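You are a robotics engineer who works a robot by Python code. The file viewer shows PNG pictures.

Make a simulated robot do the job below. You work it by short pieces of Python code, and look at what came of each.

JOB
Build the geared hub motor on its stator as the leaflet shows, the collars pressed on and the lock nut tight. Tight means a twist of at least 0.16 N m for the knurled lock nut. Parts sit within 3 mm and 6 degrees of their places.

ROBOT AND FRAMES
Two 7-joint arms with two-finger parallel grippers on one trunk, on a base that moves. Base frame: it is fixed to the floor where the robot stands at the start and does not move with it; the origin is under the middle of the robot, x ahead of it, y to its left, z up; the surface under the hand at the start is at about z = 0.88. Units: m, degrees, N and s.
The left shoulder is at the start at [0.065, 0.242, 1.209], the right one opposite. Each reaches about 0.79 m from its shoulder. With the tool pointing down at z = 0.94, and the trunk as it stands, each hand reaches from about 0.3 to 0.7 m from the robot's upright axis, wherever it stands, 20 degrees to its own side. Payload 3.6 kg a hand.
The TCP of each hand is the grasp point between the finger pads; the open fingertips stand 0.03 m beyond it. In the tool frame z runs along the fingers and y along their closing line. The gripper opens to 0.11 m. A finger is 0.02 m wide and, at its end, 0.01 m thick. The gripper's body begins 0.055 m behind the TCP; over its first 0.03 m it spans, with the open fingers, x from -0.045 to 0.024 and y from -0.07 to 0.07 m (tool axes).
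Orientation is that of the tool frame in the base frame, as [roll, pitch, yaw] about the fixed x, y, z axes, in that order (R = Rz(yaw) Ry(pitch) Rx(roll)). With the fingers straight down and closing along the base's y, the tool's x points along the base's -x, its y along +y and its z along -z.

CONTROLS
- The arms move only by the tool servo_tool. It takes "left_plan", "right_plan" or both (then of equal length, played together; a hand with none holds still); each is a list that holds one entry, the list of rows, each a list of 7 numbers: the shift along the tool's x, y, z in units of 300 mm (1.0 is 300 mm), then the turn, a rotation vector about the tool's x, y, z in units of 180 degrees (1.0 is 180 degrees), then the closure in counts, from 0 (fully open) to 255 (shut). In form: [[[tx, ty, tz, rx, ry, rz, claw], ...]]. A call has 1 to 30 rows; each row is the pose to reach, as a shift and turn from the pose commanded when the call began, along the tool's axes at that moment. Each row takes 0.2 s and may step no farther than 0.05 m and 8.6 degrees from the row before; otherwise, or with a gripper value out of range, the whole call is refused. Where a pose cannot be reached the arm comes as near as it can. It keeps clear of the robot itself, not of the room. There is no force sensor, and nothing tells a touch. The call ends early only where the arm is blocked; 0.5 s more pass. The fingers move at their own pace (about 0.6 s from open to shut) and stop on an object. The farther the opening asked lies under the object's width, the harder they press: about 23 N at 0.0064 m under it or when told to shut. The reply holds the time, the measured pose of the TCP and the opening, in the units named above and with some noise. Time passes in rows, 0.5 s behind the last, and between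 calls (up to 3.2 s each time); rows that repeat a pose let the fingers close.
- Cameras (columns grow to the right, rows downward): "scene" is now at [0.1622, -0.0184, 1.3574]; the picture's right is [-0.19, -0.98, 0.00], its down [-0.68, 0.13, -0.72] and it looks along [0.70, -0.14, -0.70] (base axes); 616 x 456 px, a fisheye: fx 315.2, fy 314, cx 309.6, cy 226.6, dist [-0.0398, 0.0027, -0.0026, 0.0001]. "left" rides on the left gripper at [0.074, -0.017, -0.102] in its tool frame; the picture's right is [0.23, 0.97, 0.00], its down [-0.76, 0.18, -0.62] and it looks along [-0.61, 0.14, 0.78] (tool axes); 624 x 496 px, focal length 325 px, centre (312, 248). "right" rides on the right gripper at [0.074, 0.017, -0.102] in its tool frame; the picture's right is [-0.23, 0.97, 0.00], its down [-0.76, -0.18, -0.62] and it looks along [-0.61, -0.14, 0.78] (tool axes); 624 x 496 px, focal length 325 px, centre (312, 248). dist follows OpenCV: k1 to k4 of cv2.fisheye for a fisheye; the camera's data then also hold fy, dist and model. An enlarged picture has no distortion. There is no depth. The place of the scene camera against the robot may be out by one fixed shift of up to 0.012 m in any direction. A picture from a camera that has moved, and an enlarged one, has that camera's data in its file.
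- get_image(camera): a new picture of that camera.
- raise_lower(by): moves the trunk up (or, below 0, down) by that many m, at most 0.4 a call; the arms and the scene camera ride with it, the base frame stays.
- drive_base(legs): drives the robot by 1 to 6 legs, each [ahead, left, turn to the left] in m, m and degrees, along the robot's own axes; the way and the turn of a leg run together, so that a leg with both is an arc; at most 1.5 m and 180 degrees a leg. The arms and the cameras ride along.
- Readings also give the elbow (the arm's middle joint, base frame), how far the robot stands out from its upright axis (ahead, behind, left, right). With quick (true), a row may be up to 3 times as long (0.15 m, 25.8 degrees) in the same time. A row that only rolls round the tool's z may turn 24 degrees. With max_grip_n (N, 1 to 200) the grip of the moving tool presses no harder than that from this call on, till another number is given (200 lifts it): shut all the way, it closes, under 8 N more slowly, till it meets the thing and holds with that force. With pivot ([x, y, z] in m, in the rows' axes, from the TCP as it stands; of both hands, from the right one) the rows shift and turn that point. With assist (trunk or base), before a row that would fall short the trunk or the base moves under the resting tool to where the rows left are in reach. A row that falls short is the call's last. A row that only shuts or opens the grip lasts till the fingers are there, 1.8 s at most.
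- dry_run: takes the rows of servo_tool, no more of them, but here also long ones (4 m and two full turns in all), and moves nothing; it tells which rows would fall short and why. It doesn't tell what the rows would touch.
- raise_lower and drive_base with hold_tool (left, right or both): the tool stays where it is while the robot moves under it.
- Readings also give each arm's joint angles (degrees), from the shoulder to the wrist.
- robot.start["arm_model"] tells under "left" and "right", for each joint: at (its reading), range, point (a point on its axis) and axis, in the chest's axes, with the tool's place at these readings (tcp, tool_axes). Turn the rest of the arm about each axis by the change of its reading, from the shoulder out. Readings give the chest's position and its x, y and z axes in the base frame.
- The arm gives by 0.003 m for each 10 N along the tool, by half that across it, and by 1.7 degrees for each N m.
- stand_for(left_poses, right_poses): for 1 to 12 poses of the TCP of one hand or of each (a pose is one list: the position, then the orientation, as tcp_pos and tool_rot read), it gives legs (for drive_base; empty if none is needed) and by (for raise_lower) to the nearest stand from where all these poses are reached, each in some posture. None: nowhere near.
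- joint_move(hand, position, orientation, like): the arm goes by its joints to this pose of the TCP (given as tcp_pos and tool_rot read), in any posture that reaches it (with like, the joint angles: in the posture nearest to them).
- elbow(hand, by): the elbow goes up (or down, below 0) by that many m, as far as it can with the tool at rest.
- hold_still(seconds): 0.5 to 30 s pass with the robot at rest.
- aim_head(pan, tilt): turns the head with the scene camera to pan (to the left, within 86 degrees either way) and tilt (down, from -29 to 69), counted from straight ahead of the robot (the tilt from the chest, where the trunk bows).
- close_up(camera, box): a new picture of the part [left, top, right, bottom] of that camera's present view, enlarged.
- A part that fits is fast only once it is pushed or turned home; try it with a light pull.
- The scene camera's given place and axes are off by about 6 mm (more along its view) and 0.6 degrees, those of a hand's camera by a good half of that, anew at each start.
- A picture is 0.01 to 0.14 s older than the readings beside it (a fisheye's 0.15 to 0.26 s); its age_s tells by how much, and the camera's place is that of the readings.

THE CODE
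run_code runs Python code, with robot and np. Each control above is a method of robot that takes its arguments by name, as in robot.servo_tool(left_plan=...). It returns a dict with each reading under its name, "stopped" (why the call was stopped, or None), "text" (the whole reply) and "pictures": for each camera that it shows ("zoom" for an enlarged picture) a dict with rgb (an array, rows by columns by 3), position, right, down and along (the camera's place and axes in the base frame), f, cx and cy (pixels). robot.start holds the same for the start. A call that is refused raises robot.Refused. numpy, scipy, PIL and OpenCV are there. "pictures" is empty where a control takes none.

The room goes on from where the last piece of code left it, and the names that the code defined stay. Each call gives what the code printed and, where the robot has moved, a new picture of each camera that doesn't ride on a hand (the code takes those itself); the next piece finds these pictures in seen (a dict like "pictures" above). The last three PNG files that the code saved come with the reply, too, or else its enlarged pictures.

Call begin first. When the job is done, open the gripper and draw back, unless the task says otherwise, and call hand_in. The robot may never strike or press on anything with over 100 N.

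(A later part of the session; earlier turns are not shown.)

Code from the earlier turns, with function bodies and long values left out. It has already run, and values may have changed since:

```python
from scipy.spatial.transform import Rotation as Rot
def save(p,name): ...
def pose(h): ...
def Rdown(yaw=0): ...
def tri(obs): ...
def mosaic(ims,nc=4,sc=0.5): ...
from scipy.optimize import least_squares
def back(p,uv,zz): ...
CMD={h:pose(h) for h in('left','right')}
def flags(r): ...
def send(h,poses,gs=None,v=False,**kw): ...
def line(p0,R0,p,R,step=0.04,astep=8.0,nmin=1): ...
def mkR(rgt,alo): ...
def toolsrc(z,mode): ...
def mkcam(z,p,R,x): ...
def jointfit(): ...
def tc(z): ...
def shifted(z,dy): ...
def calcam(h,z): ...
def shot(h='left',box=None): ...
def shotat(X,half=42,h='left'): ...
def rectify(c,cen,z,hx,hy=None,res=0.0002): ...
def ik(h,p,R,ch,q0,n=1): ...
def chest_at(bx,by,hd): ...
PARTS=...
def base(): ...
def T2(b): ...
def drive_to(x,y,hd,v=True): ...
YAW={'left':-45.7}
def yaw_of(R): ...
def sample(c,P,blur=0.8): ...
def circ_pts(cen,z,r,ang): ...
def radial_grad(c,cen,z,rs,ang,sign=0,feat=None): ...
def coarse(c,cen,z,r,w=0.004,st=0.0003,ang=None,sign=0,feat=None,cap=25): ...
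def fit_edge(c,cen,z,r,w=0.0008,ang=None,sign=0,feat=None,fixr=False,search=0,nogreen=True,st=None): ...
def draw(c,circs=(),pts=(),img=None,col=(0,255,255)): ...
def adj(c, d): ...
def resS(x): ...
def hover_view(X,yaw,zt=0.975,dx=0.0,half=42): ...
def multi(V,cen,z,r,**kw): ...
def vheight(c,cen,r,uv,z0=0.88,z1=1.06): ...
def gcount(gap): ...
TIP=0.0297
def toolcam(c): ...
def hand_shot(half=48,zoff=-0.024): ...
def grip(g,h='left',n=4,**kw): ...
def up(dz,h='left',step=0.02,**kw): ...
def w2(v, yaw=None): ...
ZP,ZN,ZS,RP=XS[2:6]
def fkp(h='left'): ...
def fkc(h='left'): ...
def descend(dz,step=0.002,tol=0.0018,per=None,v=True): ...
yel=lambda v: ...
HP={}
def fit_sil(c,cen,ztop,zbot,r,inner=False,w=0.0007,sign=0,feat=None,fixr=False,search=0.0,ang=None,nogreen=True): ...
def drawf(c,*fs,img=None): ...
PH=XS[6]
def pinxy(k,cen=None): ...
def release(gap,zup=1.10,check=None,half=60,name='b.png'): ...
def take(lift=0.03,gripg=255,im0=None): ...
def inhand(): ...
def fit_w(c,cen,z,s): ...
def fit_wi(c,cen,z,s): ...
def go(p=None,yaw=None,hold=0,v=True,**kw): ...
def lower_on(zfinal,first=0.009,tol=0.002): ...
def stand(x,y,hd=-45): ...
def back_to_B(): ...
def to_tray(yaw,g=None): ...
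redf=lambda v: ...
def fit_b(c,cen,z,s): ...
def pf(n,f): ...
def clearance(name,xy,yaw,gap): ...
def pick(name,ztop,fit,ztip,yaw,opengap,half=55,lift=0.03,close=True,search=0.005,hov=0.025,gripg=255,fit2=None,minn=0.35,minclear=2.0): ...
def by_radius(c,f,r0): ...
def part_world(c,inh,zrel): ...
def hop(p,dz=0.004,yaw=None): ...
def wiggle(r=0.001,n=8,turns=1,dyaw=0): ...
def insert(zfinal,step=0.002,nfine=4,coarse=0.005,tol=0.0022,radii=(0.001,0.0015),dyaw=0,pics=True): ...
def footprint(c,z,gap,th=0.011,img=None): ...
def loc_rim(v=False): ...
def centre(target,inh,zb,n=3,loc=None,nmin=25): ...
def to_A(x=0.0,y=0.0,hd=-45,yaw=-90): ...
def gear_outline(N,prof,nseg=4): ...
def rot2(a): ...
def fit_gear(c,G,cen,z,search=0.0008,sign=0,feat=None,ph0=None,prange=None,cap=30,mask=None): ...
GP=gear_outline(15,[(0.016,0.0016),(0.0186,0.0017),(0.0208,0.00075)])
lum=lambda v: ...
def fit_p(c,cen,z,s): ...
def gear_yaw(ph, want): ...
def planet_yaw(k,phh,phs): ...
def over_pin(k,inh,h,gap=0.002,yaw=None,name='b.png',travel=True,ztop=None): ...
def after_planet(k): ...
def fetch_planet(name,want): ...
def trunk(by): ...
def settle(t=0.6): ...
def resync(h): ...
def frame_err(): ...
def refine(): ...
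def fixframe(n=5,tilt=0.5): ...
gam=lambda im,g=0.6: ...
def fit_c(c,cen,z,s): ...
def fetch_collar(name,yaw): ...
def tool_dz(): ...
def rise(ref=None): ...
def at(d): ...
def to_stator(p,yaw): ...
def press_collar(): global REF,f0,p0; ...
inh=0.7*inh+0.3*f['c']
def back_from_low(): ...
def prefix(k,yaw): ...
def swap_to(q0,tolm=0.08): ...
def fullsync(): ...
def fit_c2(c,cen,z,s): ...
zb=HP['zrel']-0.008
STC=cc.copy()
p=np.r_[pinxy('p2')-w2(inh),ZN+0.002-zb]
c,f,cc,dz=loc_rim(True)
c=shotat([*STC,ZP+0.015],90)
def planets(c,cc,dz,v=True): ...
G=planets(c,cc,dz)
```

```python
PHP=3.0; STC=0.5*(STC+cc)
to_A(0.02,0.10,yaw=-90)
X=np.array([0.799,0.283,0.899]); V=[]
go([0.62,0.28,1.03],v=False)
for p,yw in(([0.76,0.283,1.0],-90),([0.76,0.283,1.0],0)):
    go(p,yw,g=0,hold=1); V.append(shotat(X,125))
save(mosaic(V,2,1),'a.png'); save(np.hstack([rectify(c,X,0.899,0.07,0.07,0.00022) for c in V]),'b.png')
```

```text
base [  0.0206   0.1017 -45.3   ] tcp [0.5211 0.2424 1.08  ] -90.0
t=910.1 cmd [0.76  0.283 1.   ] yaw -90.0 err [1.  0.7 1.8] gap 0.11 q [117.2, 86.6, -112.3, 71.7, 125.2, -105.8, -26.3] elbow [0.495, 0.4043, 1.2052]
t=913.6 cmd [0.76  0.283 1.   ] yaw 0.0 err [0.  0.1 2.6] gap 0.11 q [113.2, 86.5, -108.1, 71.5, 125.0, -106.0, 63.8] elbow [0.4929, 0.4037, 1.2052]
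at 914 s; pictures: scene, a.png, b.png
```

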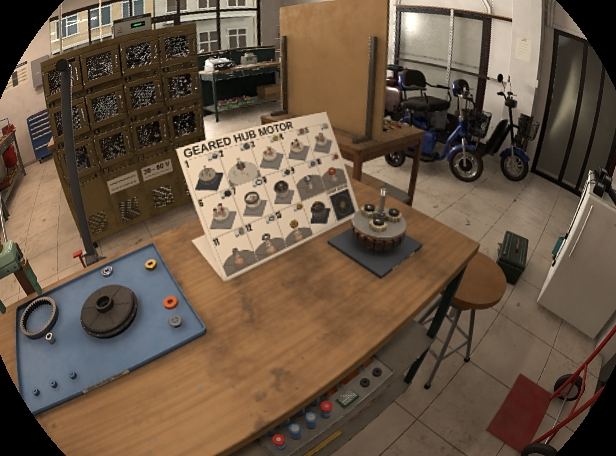

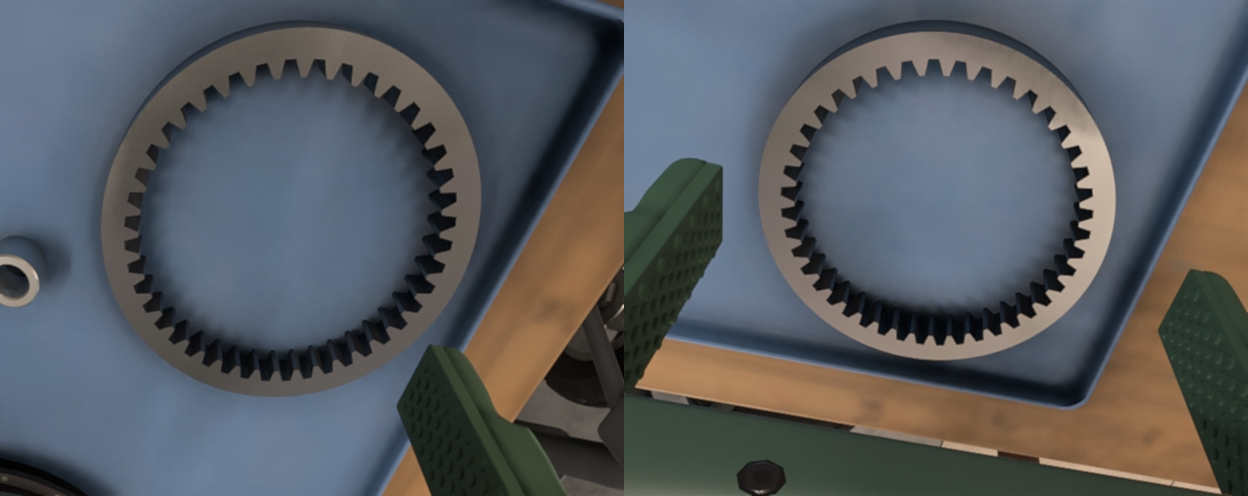

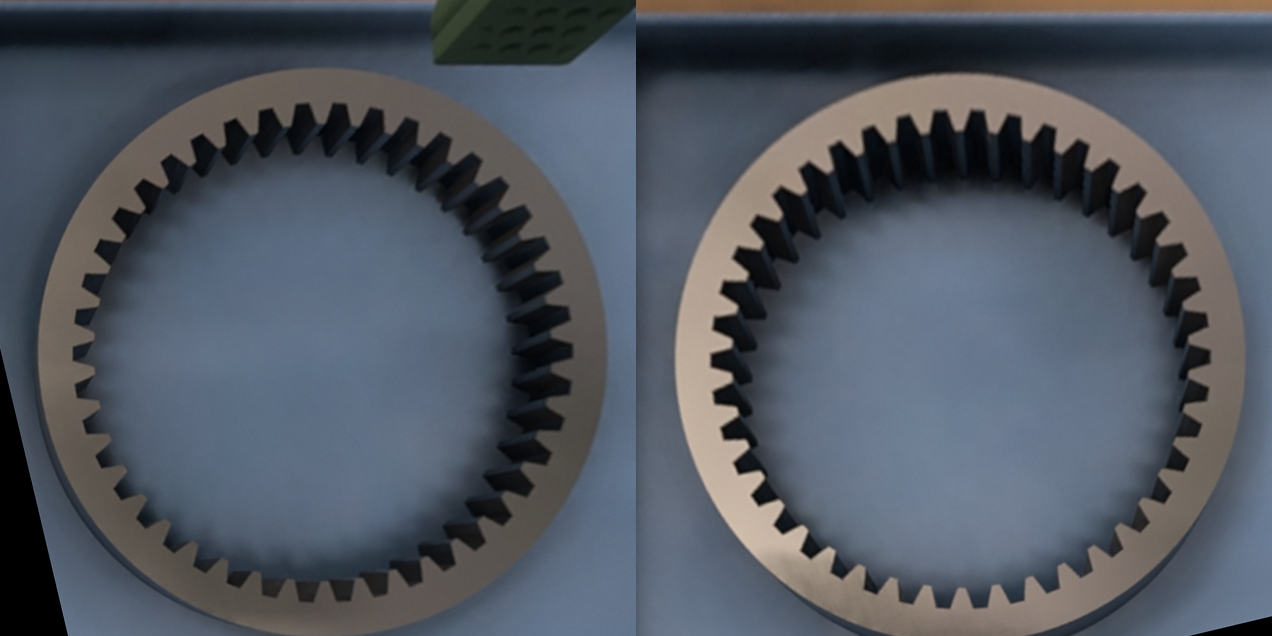

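```python
print(frame_err())
x,F=multi(V,[0.7915,0.282],0.899,0.0627,search=0.003,sign=-1,feat=yel,w=0.001)
def ring_outline(rt,rr,ht=0.0008,hr=0.0021):
    P,Nn,N,poly=gear_outline(42,[(rr,hr),(rt,ht)],nseg=3); return P,-Nn,N,poly
for c,f in zip(V,F):
    best=[]
    for sc_ in(0.99,0.995,1.0,1.005,1.01):
        g=fit_gear(c,ring_outline(0.0504*sc_,0.0553*sc_),f['c'],0.899,search=0.0004,sign=-1,feat=yel); best.append((round(g['rms'],2),sc_,round(g['ph'],2)))
    print(best)
c=shotat([0.84,0.283,0.895],42); save(draw(c,[(F[1]['c'],0.899,0.0501),(F[1]['c'],0.885,0.0501),(F[1]['c'],0.899,0.055)],img=gam(c)),'a.png')
save(drawf(V[1],g),'b.png')
```

```text
(array([ 0.5,  0.4,  2.2,  0.1, -0.4, -0. ]), array([0.5   , 0.3   , 0.4   , 0.    , 0.    , 0.0003]), 2)
multi [0.7915 0.2816 0.8971 0.0633] rms 0.37 [(89, np.float64(62.63)), (84, np.float64(62.75))]
[(3.71, 0.99, 0.45), (4.0, 0.995, 0.45), (3.9, 1.0, 0.36), (3.45, 1.005, 0.27), (2.92, 1.01, 0.27)]
[(5.83, 0.99, 0.36), (5.93, 0.995, 0.36), (5.59, 1.0, 0.36), (4.92, 1.005, 0.27), (4.18, 1.01, 0.27)]
at 914 s; pictures: a.png, b.png
```

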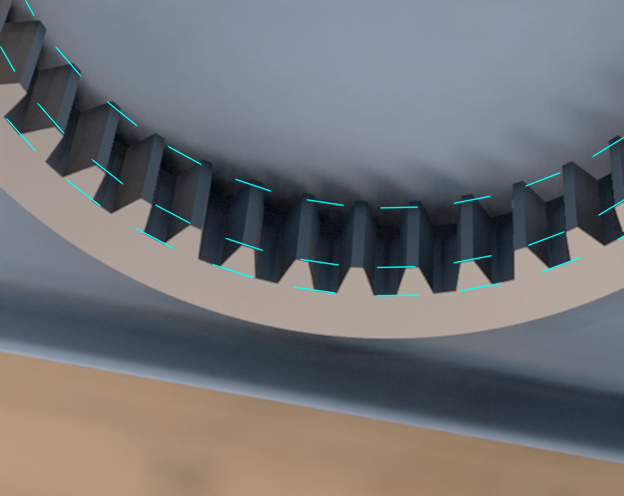

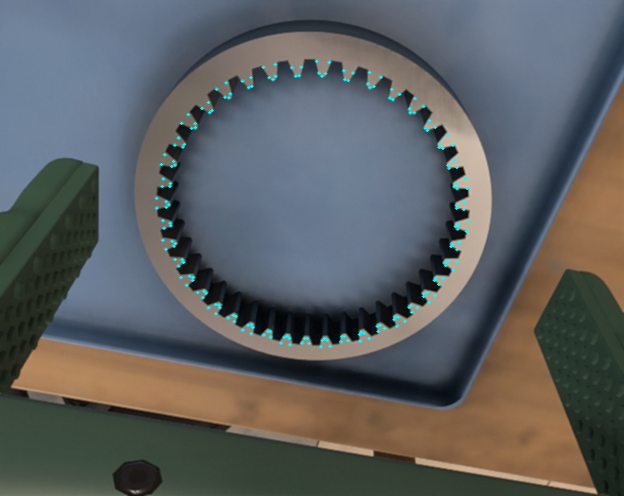

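```python
RO=0.0634; GRG=ring_outline(0.0505,0.0556)
def fit_r(c,cen,z,s):
    f=fit_edge(c,cen,z,RO,search=s,sign=-1,feat=yel,w=0.001,ang=np.radians(np.arange(0,360,2.))); return f
RC=np.array([0.7915,0.2816]); ZR=0.8973; WALL=0.0565
go([RC[0]-WALL,RC[1],0.99],-90,g=gcount(0.026),v=False); go([RC[0]-WALL,RC[1],0.945],hold=1)
c=shot(box=[220,60,560,330]); f=fit_r(c,RC,ZR,0.003); pf('ring',f); RC,ZR2=by_radius(c,f,RO); print(RC,ZR2)
go([RC[0]-WALL,RC[1],ZR2+0.003+TIP],step=0.008,hold=1)
c=shot(box=[220,60,560,330]); f=fit_r(c,RC,ZR2,0.002); pf('ring',f); print(by_radius(c,f,RO))
save(footprint(c,ZR2,0.026,img=drawf(c,f)),'a.png')
```

```text
t=917.8 cmd [0.735  0.2816 0.945 ] yaw -90.0 err [1.  1.3 3.8] gap 0.0258 q [101.1, 89.9, -104.7, 78.8, 120.4, -94.1, -27.4] elbow [0.482, 0.419, 1.191]
ring [791.02 281.48] r 62.78 n 152/180 rms 0.077
[0.7917 0.2807] 0.8957669292894035
t=919.4 cmd [0.7352 0.2807 0.9285] yaw -90.0 err [2.  0.4 1.9] gap 0.0258 q [99.0, 88.8, -105.9, 77.8, 119.7, -90.0, -29.2] elbow [0.4922, 0.4153, 1.1919]
ring [791.33 281.61] r 63.561 n 153/180 rms 0.089
(array([0.7911, 0.2818]), np.float64(0.8961216054353842))
at 919 s; pictures: scene, a.png
```

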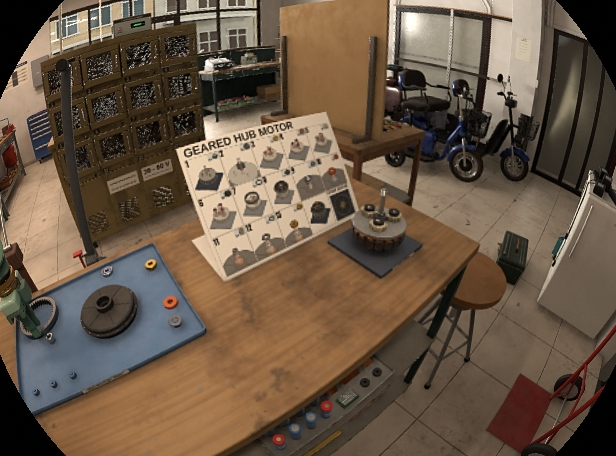

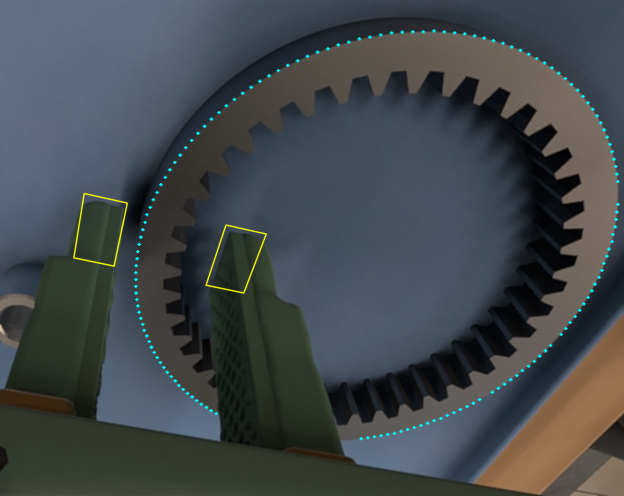

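```python
RC=np.array([0.7912,0.2817]); ZR=0.8961
go([RC[0]-WALL,RC[1],CMD['left'][0][2]],hold=1,v=False)
assert descend(CMD['left'][0][2]-(ZR-0.0122+TIP),0.004,tol=0.0022)
RB=[225,50,600,345]
def ring3d(c,cen,z,tilt=(0,0),w=0.0012,search=0.002):
    """fit the top face's outer edge as a tilted circle; c in any frame"""
    x=np.r_[cen[:2],z,np.radians(tilt)]
    for it in range(3):
        Rr=Rot.from_rotvec([x[3],x[4],0]).as_matrix(); o=x[:3]
        cl_=dict(c); cl_.update(position=Rr.T@(c['position']-o),right=Rr.T@c['right'],down=Rr.T@c['down'],along=Rr.T@c['along'])
        f=fit_edge(cl_,[0,0],0,RO,search=search if it==0 else 0,sign=-1,feat=RF[0],w=w if it==0 else 0.0007,ang=np.radians(np.arange(0,360,1.5)))
        uv=f['uv']; D=c['along'][None]+((uv[:,0]-c['cx'])/c['f'])[:,None]*c['right'][None]+((uv[:,1]-c['cy'])/c['f'])[:,None]*c['down'][None]
        def res(x):
            n=Rot.from_rotvec([x[3],x[4],0]).apply([0,0,1.]); t=((x[:3]-c['position'])@n)/(D@n); P=c['position']+D*t[:,None]
            return (np.linalg.norm(P-x[:3],axis=1)-RO)*1000
        s=least_squares(res,x,loss='cauchy',f_scale=0.1,x_scale=[1e-3]*3+[1e-2]*2); x=s.x
    Rr=Rot.from_rotvec([x[3],x[4],0]).as_matrix(); o=x[:3]
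    cl_=dict(c); cl_.update(position=Rr.T@(c['position']-o),right=Rr.T@c['right'],down=Rr.T@c['down'],along=Rr.T@c['along'])
    g=fit_gear(cl_,GRG,[0,0],0,search=0.0004,sign=-1,feat=RF[0])
    print('ring centre',(x[:3]*1000).round(2),'tilt',np.degrees(x[3:]).round(2),'n',len(uv),'rms',np.sqrt(np.mean(s.fun**2)).round(3),'phase',round(g['ph'],2),'q',round(g['q'],1),(g['c']*1000).round(2))
    return dict(x=x,uv=np.vstack([uv,g['uv']]),ph=g['ph'])
RF=[yel]
zr=ZR-CMD['left'][0][2]
c=toolcam(shot(box=RB)); r0=ring3d(c,[0,WALL],zr)
grip(255); c=toolcam(shot(box=RB)); r1=ring3d(c,[0,WALL],zr)
up(0.004,step=0.002,hold=1); c=toolcam(shot(box=RB)); r2=ring3d(c,r1['x'][:2],r1['x'][2],search=0.003)
up(0.006,step=0.002,hold=1); c=toolcam(shot(box=RB)); r3=ring3d(c,r2['x'][:2],r2['x'][2],np.degrees(r2['x'][3:]),search=0.003)
save(drawf(c,r3),'a.png')
```

```text
lag [(4.0, [-0.1, 0.4, -0.1]), (8.0, [-0.8, -0.4, 0.3]), (12.0, [-0.5, 0.2, 0.3]), (np.float64(14.9), [-0.2, -0.5, 0.1])]
ring centre [  0.6   56.52 -16.92] tilt [-0.19  0.09] n 183 rms 0.074 phase -3.93 q 7.8 [-0.3  0. ]
gap 0.0128
ring centre [  0.68  57.17 -17.03] tilt [-0.17  0.03] n 151 rms 0.07 phase -3.93 q 7.6 [-0.3  0. ]
t=928.0 cmd [0.7347 0.2817 0.9176] yaw -90.0 err [1.8 2.3 0.7] gap 0.0128 q [97.2, 88.2, -106.5, 76.9, 119.7, -87.5, -30.8] elbow [0.4918, 0.4137, 1.1883]
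ring centre [  0.84  57.58 -18.11] tilt [-0.15 -0.04] n 144 rms 0.077 phase -3.93 q 7.8 [-0.1  0.1]
t=929.6 cmd [0.7347 0.2817 0.9236] yaw -90.0 err [ 1.5 -0.1  2.9] gap 0.0128 q [97.7, 88.7, -105.7, 77.7, 119.3, -88.7, -30.0] elbow [0.4852, 0.4133, 1.1916]
ring centre [  0.79  57.36 -17.68] tilt [-0.49 -0.06] n 150 rms 0.072 phase -4.11 q 7.6 [-0.2  0. ]
at 930 s; pictures: scene, a.png
```

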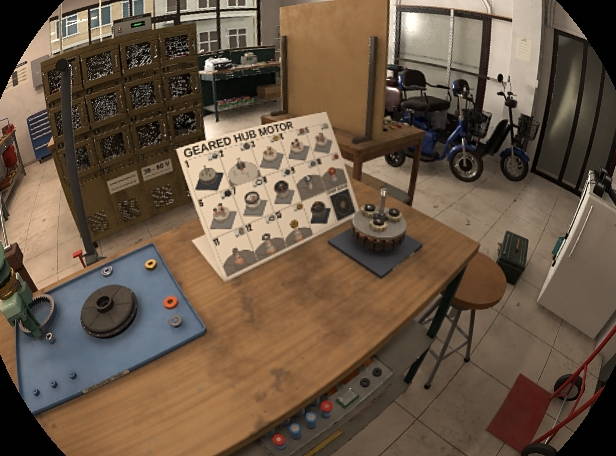

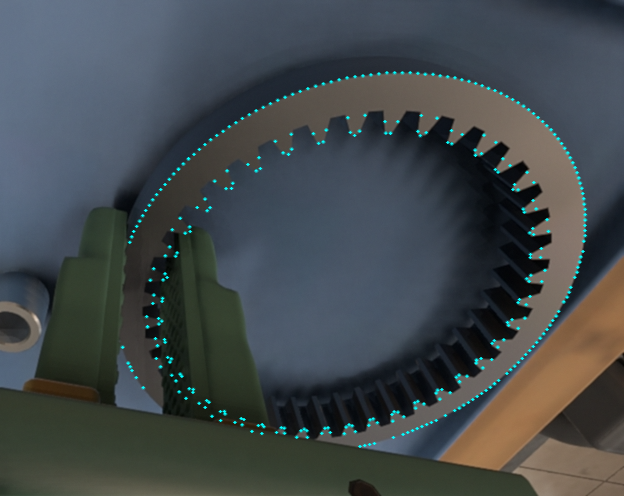

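```python
up(0.03,step=0.01,hold=1); c=toolcam(shot(box=RB)); r4=ring3d(c,r3['x'][:2],r3['x'][2],np.degrees(r3['x'][3:]))
go([0.62,0.20,0.99],step=0.025,hold=1); settle(3); c=toolcam(shot(box=RB)); r5=ring3d(c,r4['x'][:2],r4['x'][2],np.degrees(r4['x'][3:]))
save(drawf(c,r5),'a.png'); PARTS.pop('ring')
```

```text
t=931.3 cmd [0.7347 0.2817 0.9536] yaw -90.0 err [ 0.9 -0.1  2. ] gap 0.0128 q [100.0, 90.3, -102.0, 79.7, 120.4, -96.0, -26.3] elbow [0.4835, 0.4168, 1.1975]
ring centre [  0.78  57.34 -17.64] tilt [-0.68 -0.07] n 107 rms 0.063 phase -3.93 q 7.3 [-0.3  0.1]
t=933.9 cmd [0.62 0.2  0.99] yaw -90.0 err [0.5 1.5 1.3] gap 0.0128 q [98.3, 96.1, -93.6, 113.6, 121.6, -105.6, 6.3] elbow [0.4609, 0.4415, 1.1982]
ring centre [  0.98  57.4  -18.02] tilt [-0.84 -0.13] n 146 rms 0.071 phase -4.02 q 8.8 [-0.4  0.1]
at 937 s; pictures: scene, a.png
```

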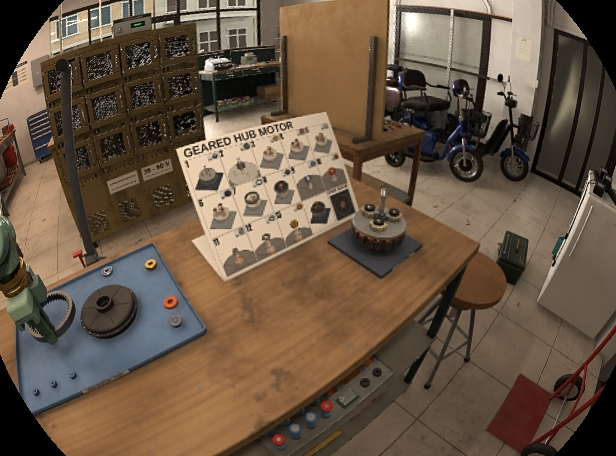

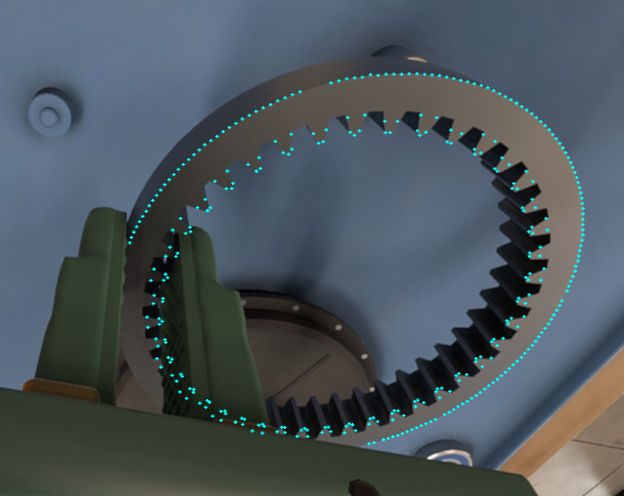

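```python
go([0.54,0.10,1.08],step=0.03,v=False); go([0.475,-0.125,1.115],-93.3,step=0.03,hold=1)
stand(0,-0.30)
RIN=np.array([0.0008,0.0574,-0.018])
def ring_tcp(cen,zbot,yaw,h=0.0155): return np.r_[cen-w2(RIN[:2],yaw),zbot+h-RIN[2]]
p=ring_tcp(STC,1.08,-93.3); go(p,-93.3,hold=1,step=0.02)
for z_ in(1.05,1.025,1.0): go(ring_tcp(STC,z_,-93.3),hold=1,step=0.015,v=False)
fixframe(3); go(ring_tcp(STC,ZP+0.030,-93.3),hold=1,step=0.01)
c=shot(box=[225,30,600,345]); save(c,'a.png')
r=ring3d(toolcam(c),r5['x'][:2],r5['x'][2],np.degrees(r5['x'][3:]))
G=planets(c,STC,0); save(drawf(c,r,*G),'b.png')
save(robot.close_up(camera='scene',box=[170,250,270,350])['pictures']['zoom'],'c.png')
```

```text
t=941.6 cmd [ 0.475 -0.125  1.115] yaw -93.3 err [-0.9 -0.1 -0.5] gap 0.0128 q [107.8, 37.3, -85.4, 100.8, 142.7, -123.4, 59.3] elbow [0.5427, 0.1524, 1.2538]
base [  0.0039  -0.3037 -44.9   ] tcp [ 0.4563 -0.5232  1.115 ] -92.98
t=947.6 cmd [ 0.4547 -0.5269  1.1135] yaw -93.3 err [-1.4 -1.6  0.2] gap 0.0128 q [107.6, 36.5, -85.5, 100.3, 142.4, -123.1, 59.5] elbow [0.5219, -0.2475, 1.2575]
fix z -0.8 tilt [ 0.28 -0.42  0.3 ] fk [ 0.17 -0.46  0.23]
t=953.1 cmd [ 0.4547 -0.5269  1.0171] yaw -93.3 err [ 1.3  0.4 -0.3] gap 0.0128 q [94.5, 37.8, -85.5, 103.4, 125.8, -114.4, 55.2] elbow [0.5281, -0.247, 1.1917]
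ring centre [ -0.21  55.17 -17.7 ] tilt [-0.98 -0.22] n 36 rms 0.107 phase 2.5 q 2.2 [0.2 0.7]
p3 2.8 [-1.3 -0.2] 4.3
p1 3.0 [-0.5 -0.6] 9.1
p2 2.5 [-0.5  0.5] 6.5
at 953 s; pictures: scene, a.png, b.png, c.png
```

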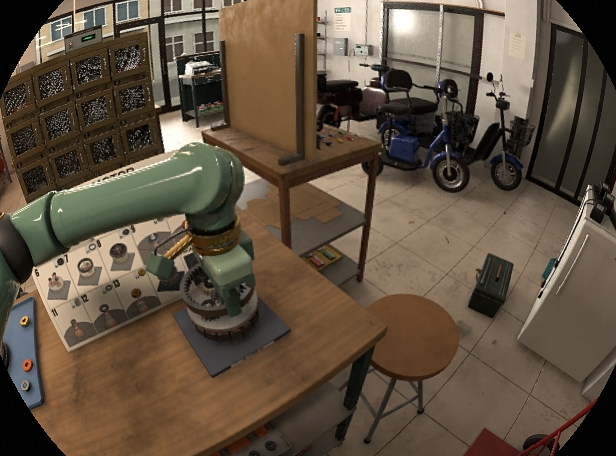

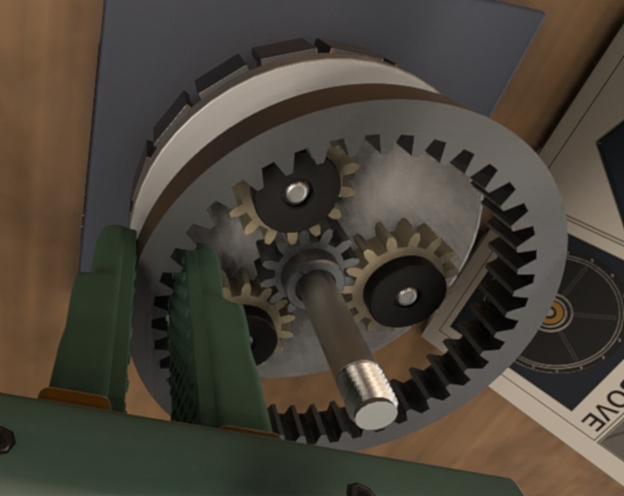

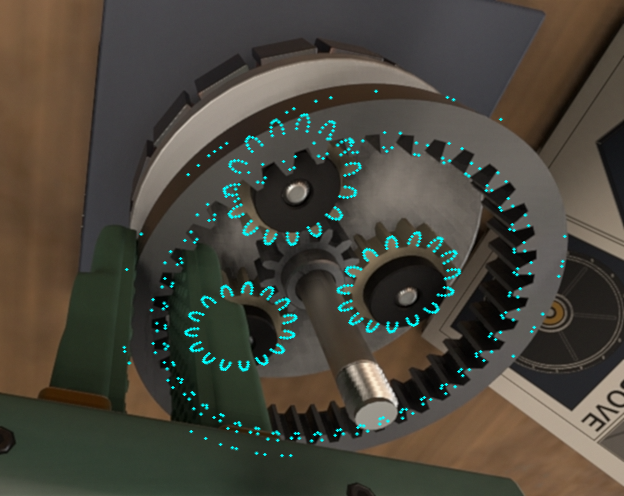

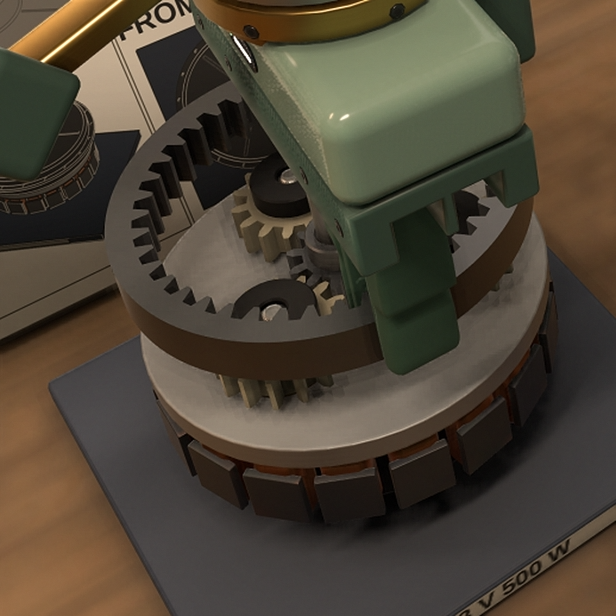

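```python
def ring3d(c,cen,z,tilt=(0,0),w=0.001,search=0.0,v=True):
    x=np.r_[cen[:2],z,np.radians(tilt)]
    def loc(x):
        Rr=Rot.from_rotvec([x[3],x[4],0]).as_matrix(); o=x[:3]; cl_=dict(c); cl_.update(position=Rr.T@(c['position']-o),right=Rr.T@c['right'],down=Rr.T@c['down'],along=Rr.T@c['along']); return cl_
    for it in range(3):
        f=fit_edge(loc(x),[0,0],0,RO,search=search if it==0 else 0,w=w if it==0 else 0.0007,ang=np.radians(np.arange(0,360,1.5)))
        uv=f['uv']; D=c['along'][None]+((uv[:,0]-c['cx'])/c['f'])[:,None]*c['right'][None]+((uv[:,1]-c['cy'])/c['f'])[:,None]*c['down'][None]
        def res(x):
            n=Rot.from_rotvec([x[3],x[4],0]).apply([0,0,1.]); t=((x[:3]-c['position'])@n)/(D@n); P=c['position']+D*t[:,None]
            return (np.linalg.norm(P-x[:3],axis=1)-RO)*1000
        s=least_squares(res,x,loss='cauchy',f_scale=0.1,x_scale=[1e-3]*3+[1e-2]*2); x=s.x
    g=fit_gear(loc(x),GRG,[0,0],0,search=0.0004)
    if v: print('ring centre',(x[:3]*1000).round(2),'tilt',np.degrees(x[3:]).round(2),'n',len(uv),'rms',np.sqrt(np.mean(s.fun**2)).round(3),'phase',round(g['ph'],2),'q',round(g['q'],1),(g['c']*1000).round(2))
    return dict(x=x,uv=np.vstack([uv,g['uv']]),ph=g['ph'],dc=g['c'])
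r=ring3d(toolcam(c),r5['x'][:2],r5['x'][2],np.degrees(r5['x'][3:]))
save(drawf(c,r),'a.png')
```

```text
ring centre [  1.08  57.25 -18.01] tilt [-1.   -0.03] n 152 rms 0.075 phase -4.46 q 2.5 [-0.1  0. ]
at 953 s; pictures: a.png
```

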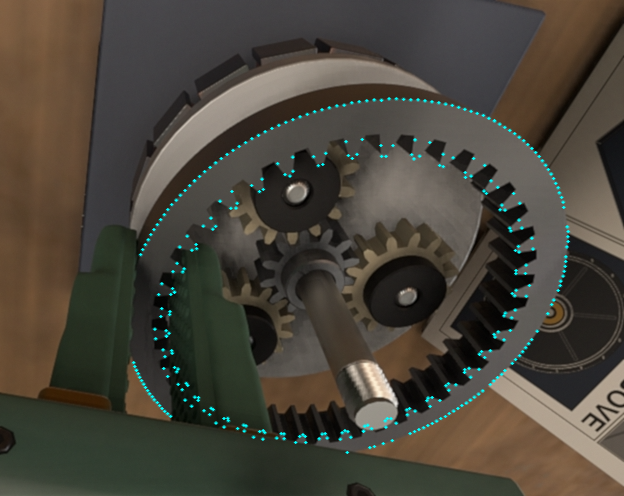

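```python
RIN=np.array([0.00095,0.0573,-0.018]); RT=0.8; RH=0.0155
def ring_pose(cen,zbot,yaw):
    R=Rdown(yaw)@Rot.from_rotvec(np.radians([-RT,0,0])).as_matrix(); return np.r_[cen,zbot+RH]-R@Rdown(0).T@RIN,R
RS={}
def ring_go(cen=None,zbot=None,yaw=None,step=0.003,hopz=0):
    for k,v in(('cen',cen),('zbot',zbot),('yaw',yaw)):
        if v is not None: RS[k]=v
    p,R=ring_pose(RS['cen'],RS['zbot'],RS['yaw']); ps=[]
    if hopz: ps=[(p+[0,0,hopz],R)]*2+[(p,R)]
    else: ps=line(*CMD['left'],p,R,step=step)
    r=send('left',ps+[(p,R)]); YAW['left']=RS['yaw']; settle(0.6)
def ring_look(v=True):
    c=shot(box=[225,30,600,345]); Rw=c['Rtool']@Rdown(0).T; g0=c['cmd'][0]+Rw@RIN
    t0=Rot.from_matrix(Rw@Rot.from_rotvec(np.radians([-1.0,0,0])).as_matrix()@Rot.from_euler('z',-yaw_of(c['Rtool']),degrees=True).as_matrix()).as_rotvec()
    r=ring3d(c,g0,g0[2],np.degrees(t0[:2]),v=False)
    G=[fit_gear(c,GP,pinxy(k),ZP+0.015,search=0.0016,sign=-1,feat=yel,ph0=PHP,prange=4) for k in('p3','p1','p2')]
    Cs=np.array([g['c'] for g in G]); m=Cs.mean(0); sc_=np.mean(np.linalg.norm(Cs-m,axis=1))/0.03375
    tp=fit_edge(c,m,ZS,0.0049,search=0.003,w=0.0004)
    need=np.degrees(PH)+(np.mean([g['ph'] for g in G])-np.degrees(PH))*15/42+180/42
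    dph=(r['ph']-need+180/42)%(360/42)-180/42; rc=r['x'][:2]+0.5*r['dc']
    print('ring-planets mm',((rc-m)*1000).round(2),'dphase',round(dph,2),'ring top-ZP',round((r['x'][2]-ZP)*1000,1),'tilt',np.degrees(r['x'][3:]).round(2),'planets',[round(g['ph'],1) for g in G],'scale',round(sc_,4),'shaft top',((tp['c']-m)*1000).round(2),tp['n'])
    return c,r,G,rc-m,dph
ring_go(STC+[-0.0007,0],ZP+0.018,-93.0)
c,r,G,off,dph=ring_look(); save(drawf(c,r,*G),'a.png')
```

```text
ring-planets mm [-0.18 -0.11] dphase -0.3 ring top-ZP 33.6 tilt [-0.07  0.13] planets [2.8, 3.5, 3.8] scale 0.9876 shaft top [0.55 0.05] 42
at 955 s; pictures: scene, a.png
```

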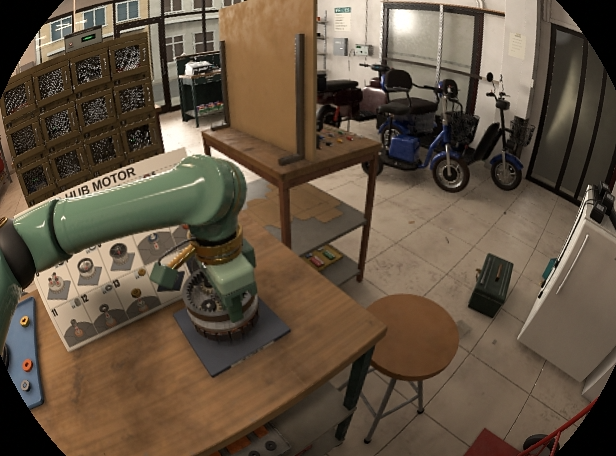

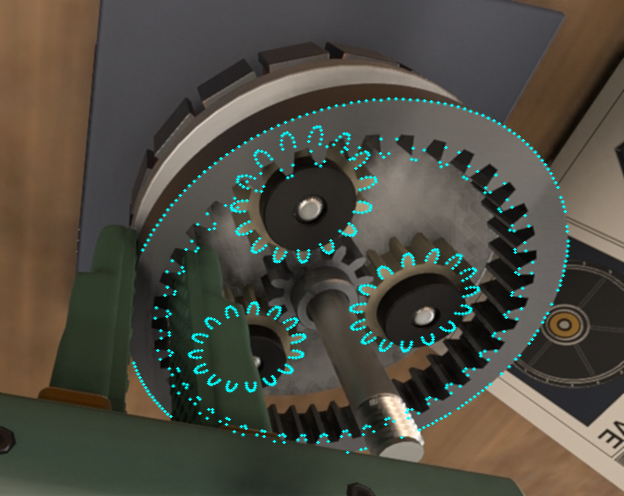

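```python
def ring_inhand():
    c=shot(box=[225,30,600,345]); r=ring3d(toolcam(c),RIN[:2],RIN[2],(-1.0,0),w=0.0016); return c,r
RS['cen']=RS['cen']+[0.0002,0.0001]; RS['yaw']+=0.2
def ring_down(zs):
    for z_ in zs:
        ring_go(zbot=ZP+z_); print('zbot',z_,'err',((pose('left')[0]-CMD['left'][0])*1000).round(1),end=' '); c,r=ring_inhand()
        if abs(np.degrees(r['x'][3])+1.0)>0.7 or abs(np.degrees(r['x'][4]))>0.7 or (pose('left')[0]-CMD['left'][0])[2]>0.0035: print('CAUGHT'); break
    save(drawf(c,r),'a.png'); return c
c=ring_down([0.016,0.014,0.012,0.010])
save(robot.close_up(camera='scene',box=[180,260,260,340])['pictures']['zoom'],'c.png')
```

```text
zbot 0.016 err [0.6 0.3 1.7] ring centre [  1.08  57.24 -18.  ] tilt [-0.99  0.01] n 146 rms 0.072 phase -4.46 q 2.3 [-0.1  0. ]
zbot 0.014 err [ 0.6 -0.9  0.9] ring centre [  1.07  57.25 -18.03] tilt [-1.04 -0.03] n 147 rms 0.072 phase 4.02 q 2.3 [-0.1  0. ]
zbot 0.012 err [1.2 0.2 1.2] ring centre [  1.07  57.25 -18.03] tilt [-1.02 -0.01] n 148 rms 0.07 phase -4.46 q 2.3 [-0.1  0.1]
zbot 0.01 err [0.2 0.3 0.8] ring centre [  1.06  57.27 -18.01] tilt [-1.04 -0.09] n 152 rms 0.077 phase -4.46 q 2.4 [-0.1  0.1]
at 960 s; pictures: scene, a.png, c.png
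```

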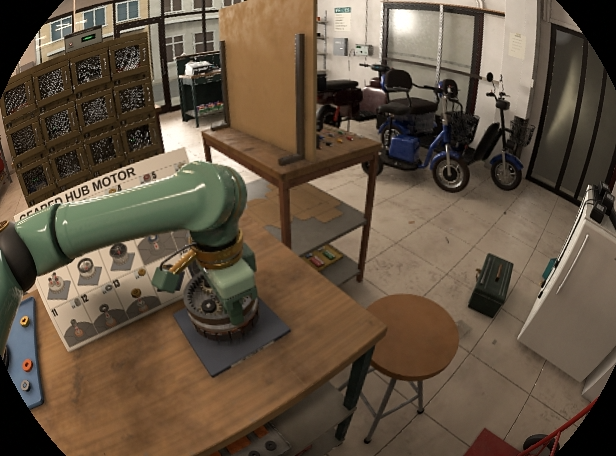

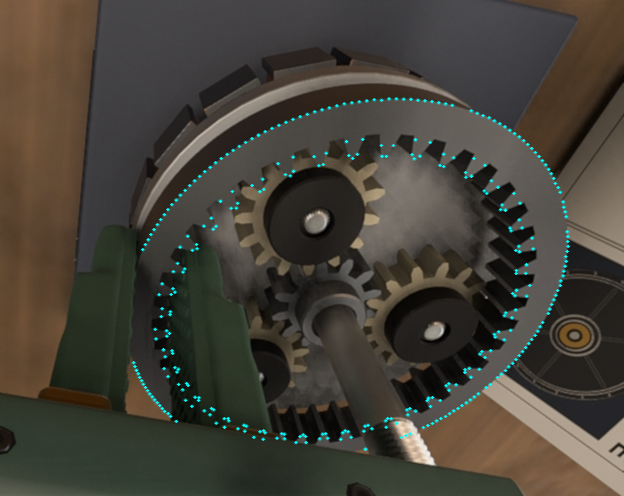

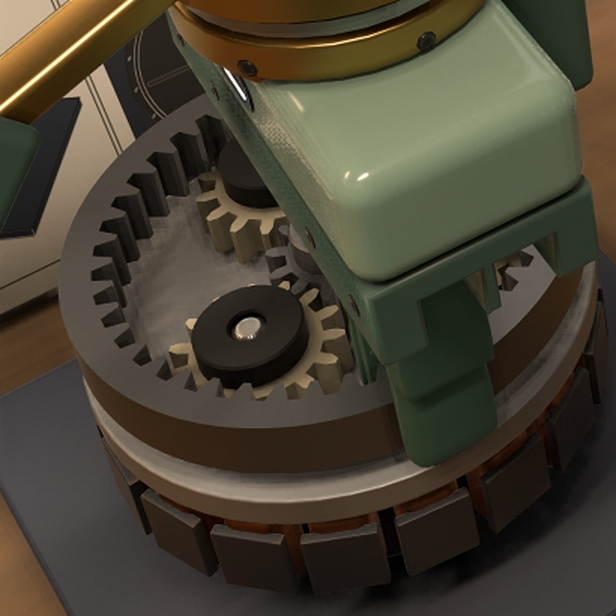

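```python
c=ring_down([0.007,0.004,0.002,0.0005])
if abs(RS['zbot']-ZP-0.0005)<1e-6:
    grip(gcount(0.020)); print('released',end=' '); c,r=ring_inhand()
    p,R=CMD['left']; send('left',line(p,R,p+[0,0,0.035],R,step=0.01)); go(p+[0,0,0.11],v=False)
    go(np.r_[STC+Rdown(-90)[:2,0]*-0.045,1.10],-90,g=0,hold=1)
    c=shotat([*STC,ZP+0.015],115); r=ring3d(c,STC,ZP+0.0155,search=0.002); G=planets(c,STC,0); save(c,'a.png')
    print((r['x'][:2]-np.mean([g['c'] for g in G],0))*1000,(r['x'][2]-ZP)*1000)
    save(robot.close_up(camera='scene',box=[180,260,260,340])['pictures']['zoom'],'c.png')
```

```text
zbot 0.007 err [ 0.3 -0.3  0.7] ring centre [  1.07  57.26 -18.03] tilt [-1.04 -0.04] n 148 rms 0.071 phase -4.38 q 2.4 [0.  0.1]
zbot 0.004 err [ 1.1  0.  -0.5] ring centre [  1.06  57.25 -18.02] tilt [-1.04 -0.03] n 141 rms 0.074 phase -4.46 q 2.4 [-0.1  0.1]
zbot 0.002 err [0.8 0.5 1.5] ring centre [  1.07  57.25 -18.03] tilt [-1.02 -0.02] n 148 rms 0.071 phase -4.46 q 2.4 [-0.1  0.1]
zbot 0.0005 err [ 0.  -0.4  0.6] ring centre [  1.06  57.26 -18.02] tilt [-1.03 -0.01] n 144 rms 0.073 phase -4.46 q 2.3 [-0.1  0.1]
gap 0.0199
released ring centre [  1.35  57.5  -19.22] tilt [-1.06  0.11] n 161 rms 0.076 phase -4.46 q 2.2 [-0.1  0. ]
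t=969.7 cmd [ 0.5119 -0.576   1.1   ] yaw -90.0 err [-1.2 -0.   0.2] gap 0.1098 q [104.7, 29.3, -84.9, 79.8, 137.3, -123.6, 48.9] elbow [0.5128, -0.2916, 1.2414]
ring centre [ 511.39 -530.78  967.67] tilt [ 0.51 -0.05] n 152 rms 0.075 phase -3.12 q 2.1 [0. 0.]
p3 3.0 [-0.9 -0.1] 8.0
p1 3.0 [-0.1 -0.5] 28.9
p2 3.0 [-0.3  0.4] 8.4
[-0.09    0.2642] 14.103983421243527
at 970 s; pictures: scene, a.png, c.png
```

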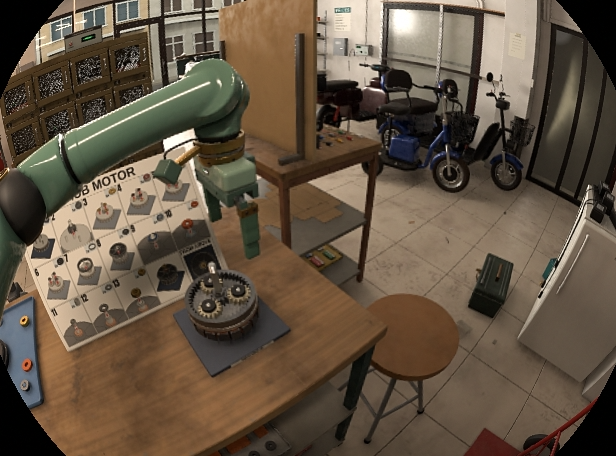

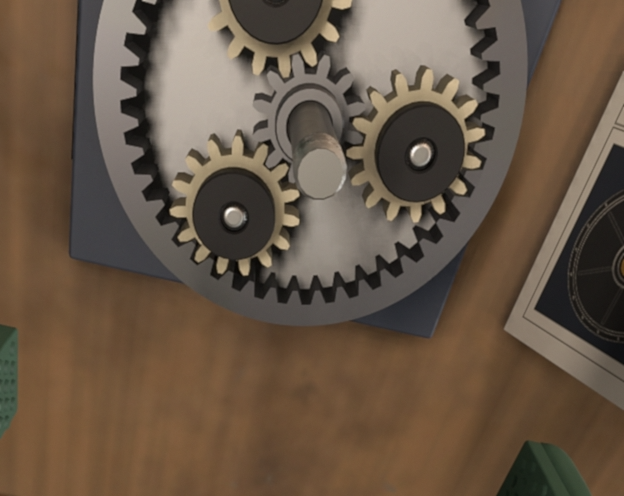

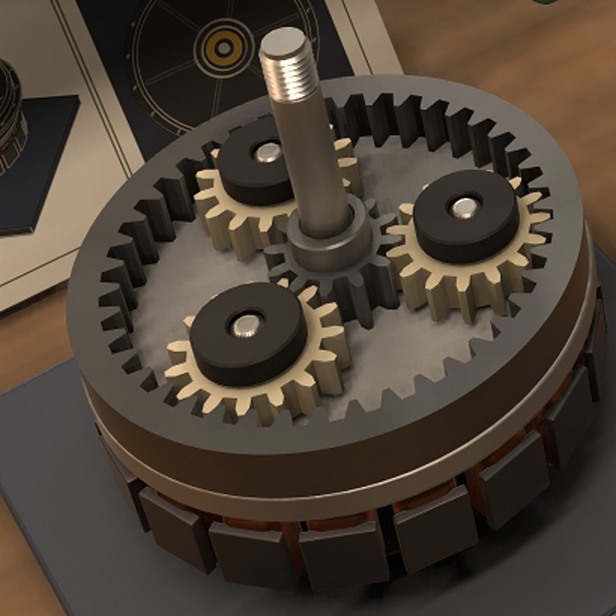

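```python
go([0.47,-0.38,1.12],-60,v=False); go([0.50,0.0,1.06],-30,v=False)
a=robot.close_up(camera='scene',box=[140,200,225,300])['pictures']['zoom']; save(a,'c.png')
X=np.array([0.704,0.081,0.915]); V=[]
for p,yw in(([0.67,0.081,1.02],0),([0.69,0.06,1.02],-150)):
    go(p,yw,g=0,hold=1); V.append(shotat(X,130))
save(mosaic([gam(c) for c in V],2,1),'a.png')
go([0.57,0.081,1.0],0,tilt=[0,-30,0],hold=1); V.append(shotat(X,90)); save(gam(V[-1]),'b.png')
```

```text
t=977.5 cmd [0.67  0.081 1.02 ] yaw -0.0 err [ 1.4 -2.5  0.8] gap 0.1098 q [116.7, 109.8, -96.5, 72.2, 122.6, -122.7, 49.4] elbow [0.3817, 0.0856, 1.1738]
t=982.4 cmd [0.69 0.06 1.02] yaw -150.0 err [ 2.9 -1.1  1.2] gap 0.1098 q [137.7, 106.9, -107.9, 69.4, 120.7, -132.1, -94.6] elbow [0.4109, 0.0669, 1.145]
t=988.3 cmd [0.57  0.081 1.   ] yaw 0.0 err [ 0.9 -0.9  0.3] gap 0.1098 q [108.7, 146.6, -96.6, 116.4, 94.6, -76.2, 38.0] elbow [0.1917, 0.127, 1.1516]
at 988 s; pictures: scene, c.png, a.png, b.png
```

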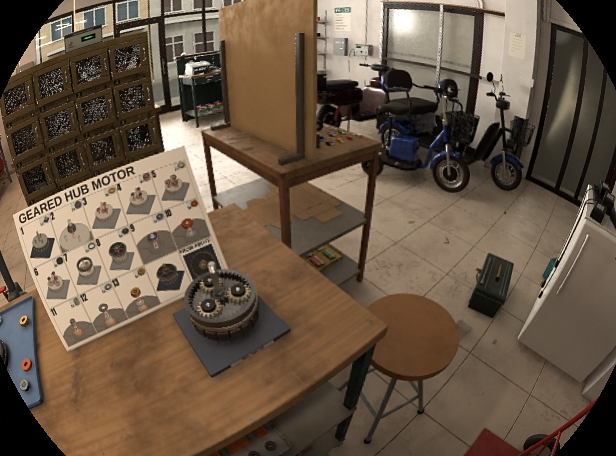

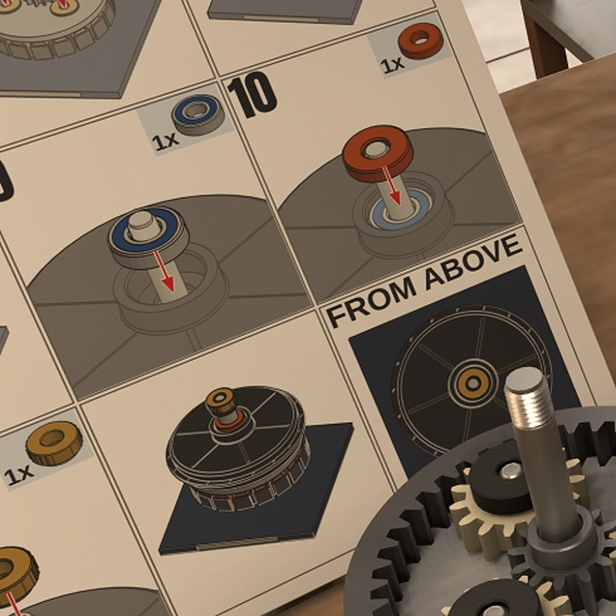

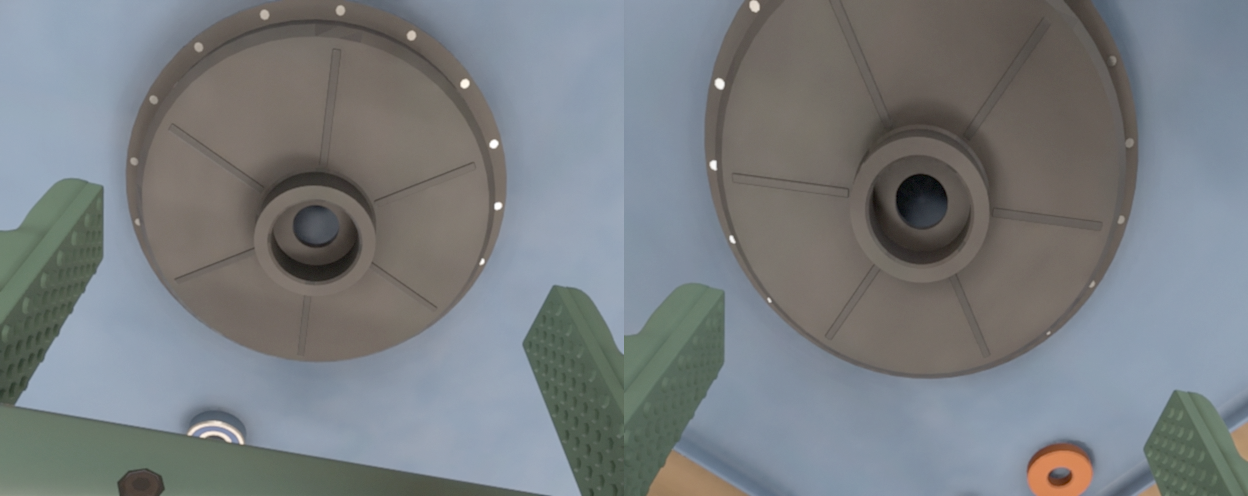

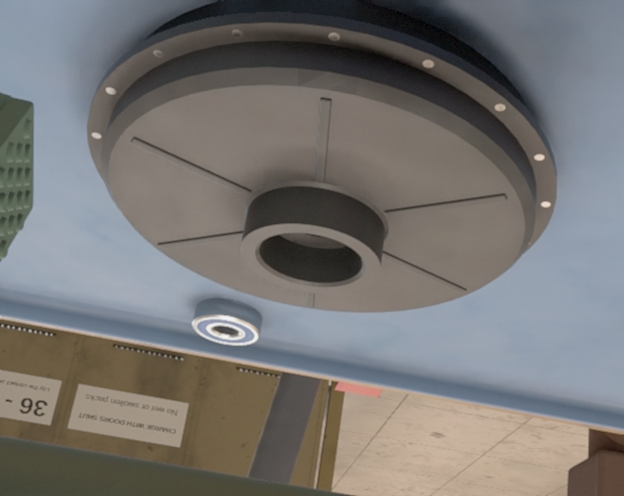

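```python
go([0.62,0.081,1.02],-10,v=False)
Xh,e=tri([(V[0],315,240),(V[1],921-624,209),(V[2],312,258)]); print('hub top',Xh,np.array(e)*1000)
for r_ in(0.0155,0.016,0.0165):
    pass
def rad_at(c,uv,cen,z): return np.linalg.norm(back(c,np.array([uv],float),z)[0,:2]-cen[:2])
print('hub R',rad_at(V[0],(253,238),Xh,Xh[2]),rad_at(V[0],(376,243),Xh,Xh[2]),'pocket',rad_at(V[0],(272,238),Xh,Xh[2]),rad_at(V[0],(358,243),Xh,Xh[2]))
xo,Fo=multi(V,Xh,Xh[2],0.0215,search=0.002,w=0.001)
xi,Fi=multi(V,Xh,Xh[2],0.0151,search=0.002,w=0.001,sign=1)
Xt,e=tri([(V[0],316.5,226),(V[1],921-624,201)]); print('hole',Xt,np.array(e)*1000)
Xr,e=tri([(V[0],336,50),(V[2],326,99)]); print('rib end',Xr,np.array(e)*1000,np.linalg.norm(Xr[:2]-Xh[:2]),np.degrees(np.arctan2(*(Xr[:2]-Xh[:2])[::-1])))
Xf,e=tri([(V[0],340,10),(V[2],334,36)]); print('flange',Xf,np.array(e)*1000,np.linalg.norm(Xf[:2]-Xh[:2]))
print('hub foot',vheight(V[2],Fo[2]['c'],Fo[2]['r'],(316,188)),vheight(V[2],Fo[2]['c'],Fo[2]['r'],(313,224)))
print('hole r',rad_at(V[1],(896-624,201),Xt,Xt[2]),rad_at(V[1],(947-624,201),Xt,Xt[2]))
```

```text
hub top [0.6982 0.0813 0.9216] [0.6598 0.395  0.4619]
hub R 0.02256432249892915 0.022435769830095334 pocket 0.015648893890718815 0.01584539959433089
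multi [0.6977 0.081  0.9236 0.022 ] rms 0.224 [(84, np.float64(22.27)), (80, np.float64(22.21)), (49, np.float64(22.34))]
multi [0.6978 0.0811 0.9226 0.0162] rms 0.396 [(31, np.float64(15.57)), (48, np.float64(16.26)), (41, np.float64(15.94))]
hole [0.6977 0.0814 0.9097] [0.1123 0.1123]
rib end [0.6368 0.0743 0.9096] [0.1413 0.1413] 0.06182467251484134 -173.4557697956045
flange [0.6274 0.0733 0.8977] [0.2248 0.2248] 0.0712909599075791
hub foot 0.9089768933524921 0.9212631859301235
hole r 0.008236722031414474 0.008768991424425644
at 990 s; pictures: scene
```

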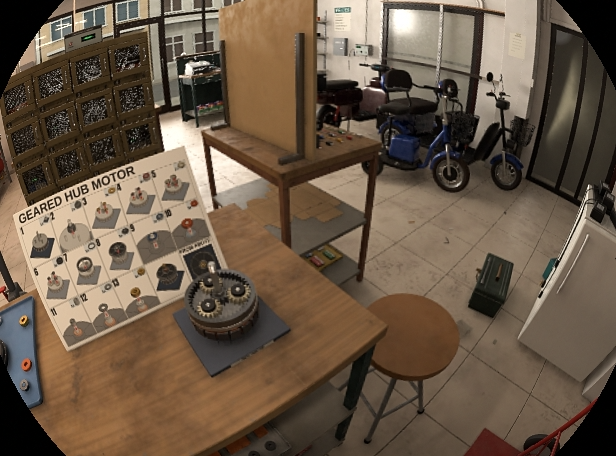

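```python
a=robot.close_up(camera='scene',box=[148,245,200,297])['pictures']['zoom']; save(gam(a,0.7),'c.png')
PARTS['cover']=(0.6978,0.0812)
def fit_h(c,cen,z,s): return fit_edge(c,cen,z,0.0157,search=s,sign=1,feat=lum,w=0.0006)
def fit_h(c,cen,z,s): return fit_edge(c,cen,z,0.0224,search=s,w=0.0007)
pick('cover',0.9222,fit_h,0.912,-53.5,0.058,half=70,close=False)
c=toolcam(hand_shot(60,HP['zrel'])); f=fit_h(c,[0,0],HP['zrel'],0.002); pf('o',f)
save(draw(c,[(f['c'],HP['zrel'],0.0224),(f['c'],HP['zrel'],0.0157),(f['c'],HP['zrel']-0.0125,0.0085),(f['c'],HP['zrel']-0.0125,0.0157)],img=gam(c)),'b.png')
```

```text
t=992.6 cmd [0.6978 0.0812 0.9667] yaw -53.5 err [ 2.5 -1.7  2.3] gap 0.0581 q [95.3, 102.5, -97.6, 61.1, 125.2, -97.9, -20.4] elbow [0.413, 0.0696, 1.199]
hover [697.22  80.96] r 22.154 n 70/90 rms 0.043
clear (93.3, 'seal')
lag [(4.0, [0.3, -0.5, 0.6]), (8.0, [0.2, 0.2, 1.1]), (12.0, [0.4, -0.8, 1.3])]
low [-0.05  0.19] r 22.141 n 78/90 rms 0.047
o [-0.04  0.19] r 22.142 n 75/90 rms 0.043
at 998 s; pictures: scene, c.png, a.png, b.png
```

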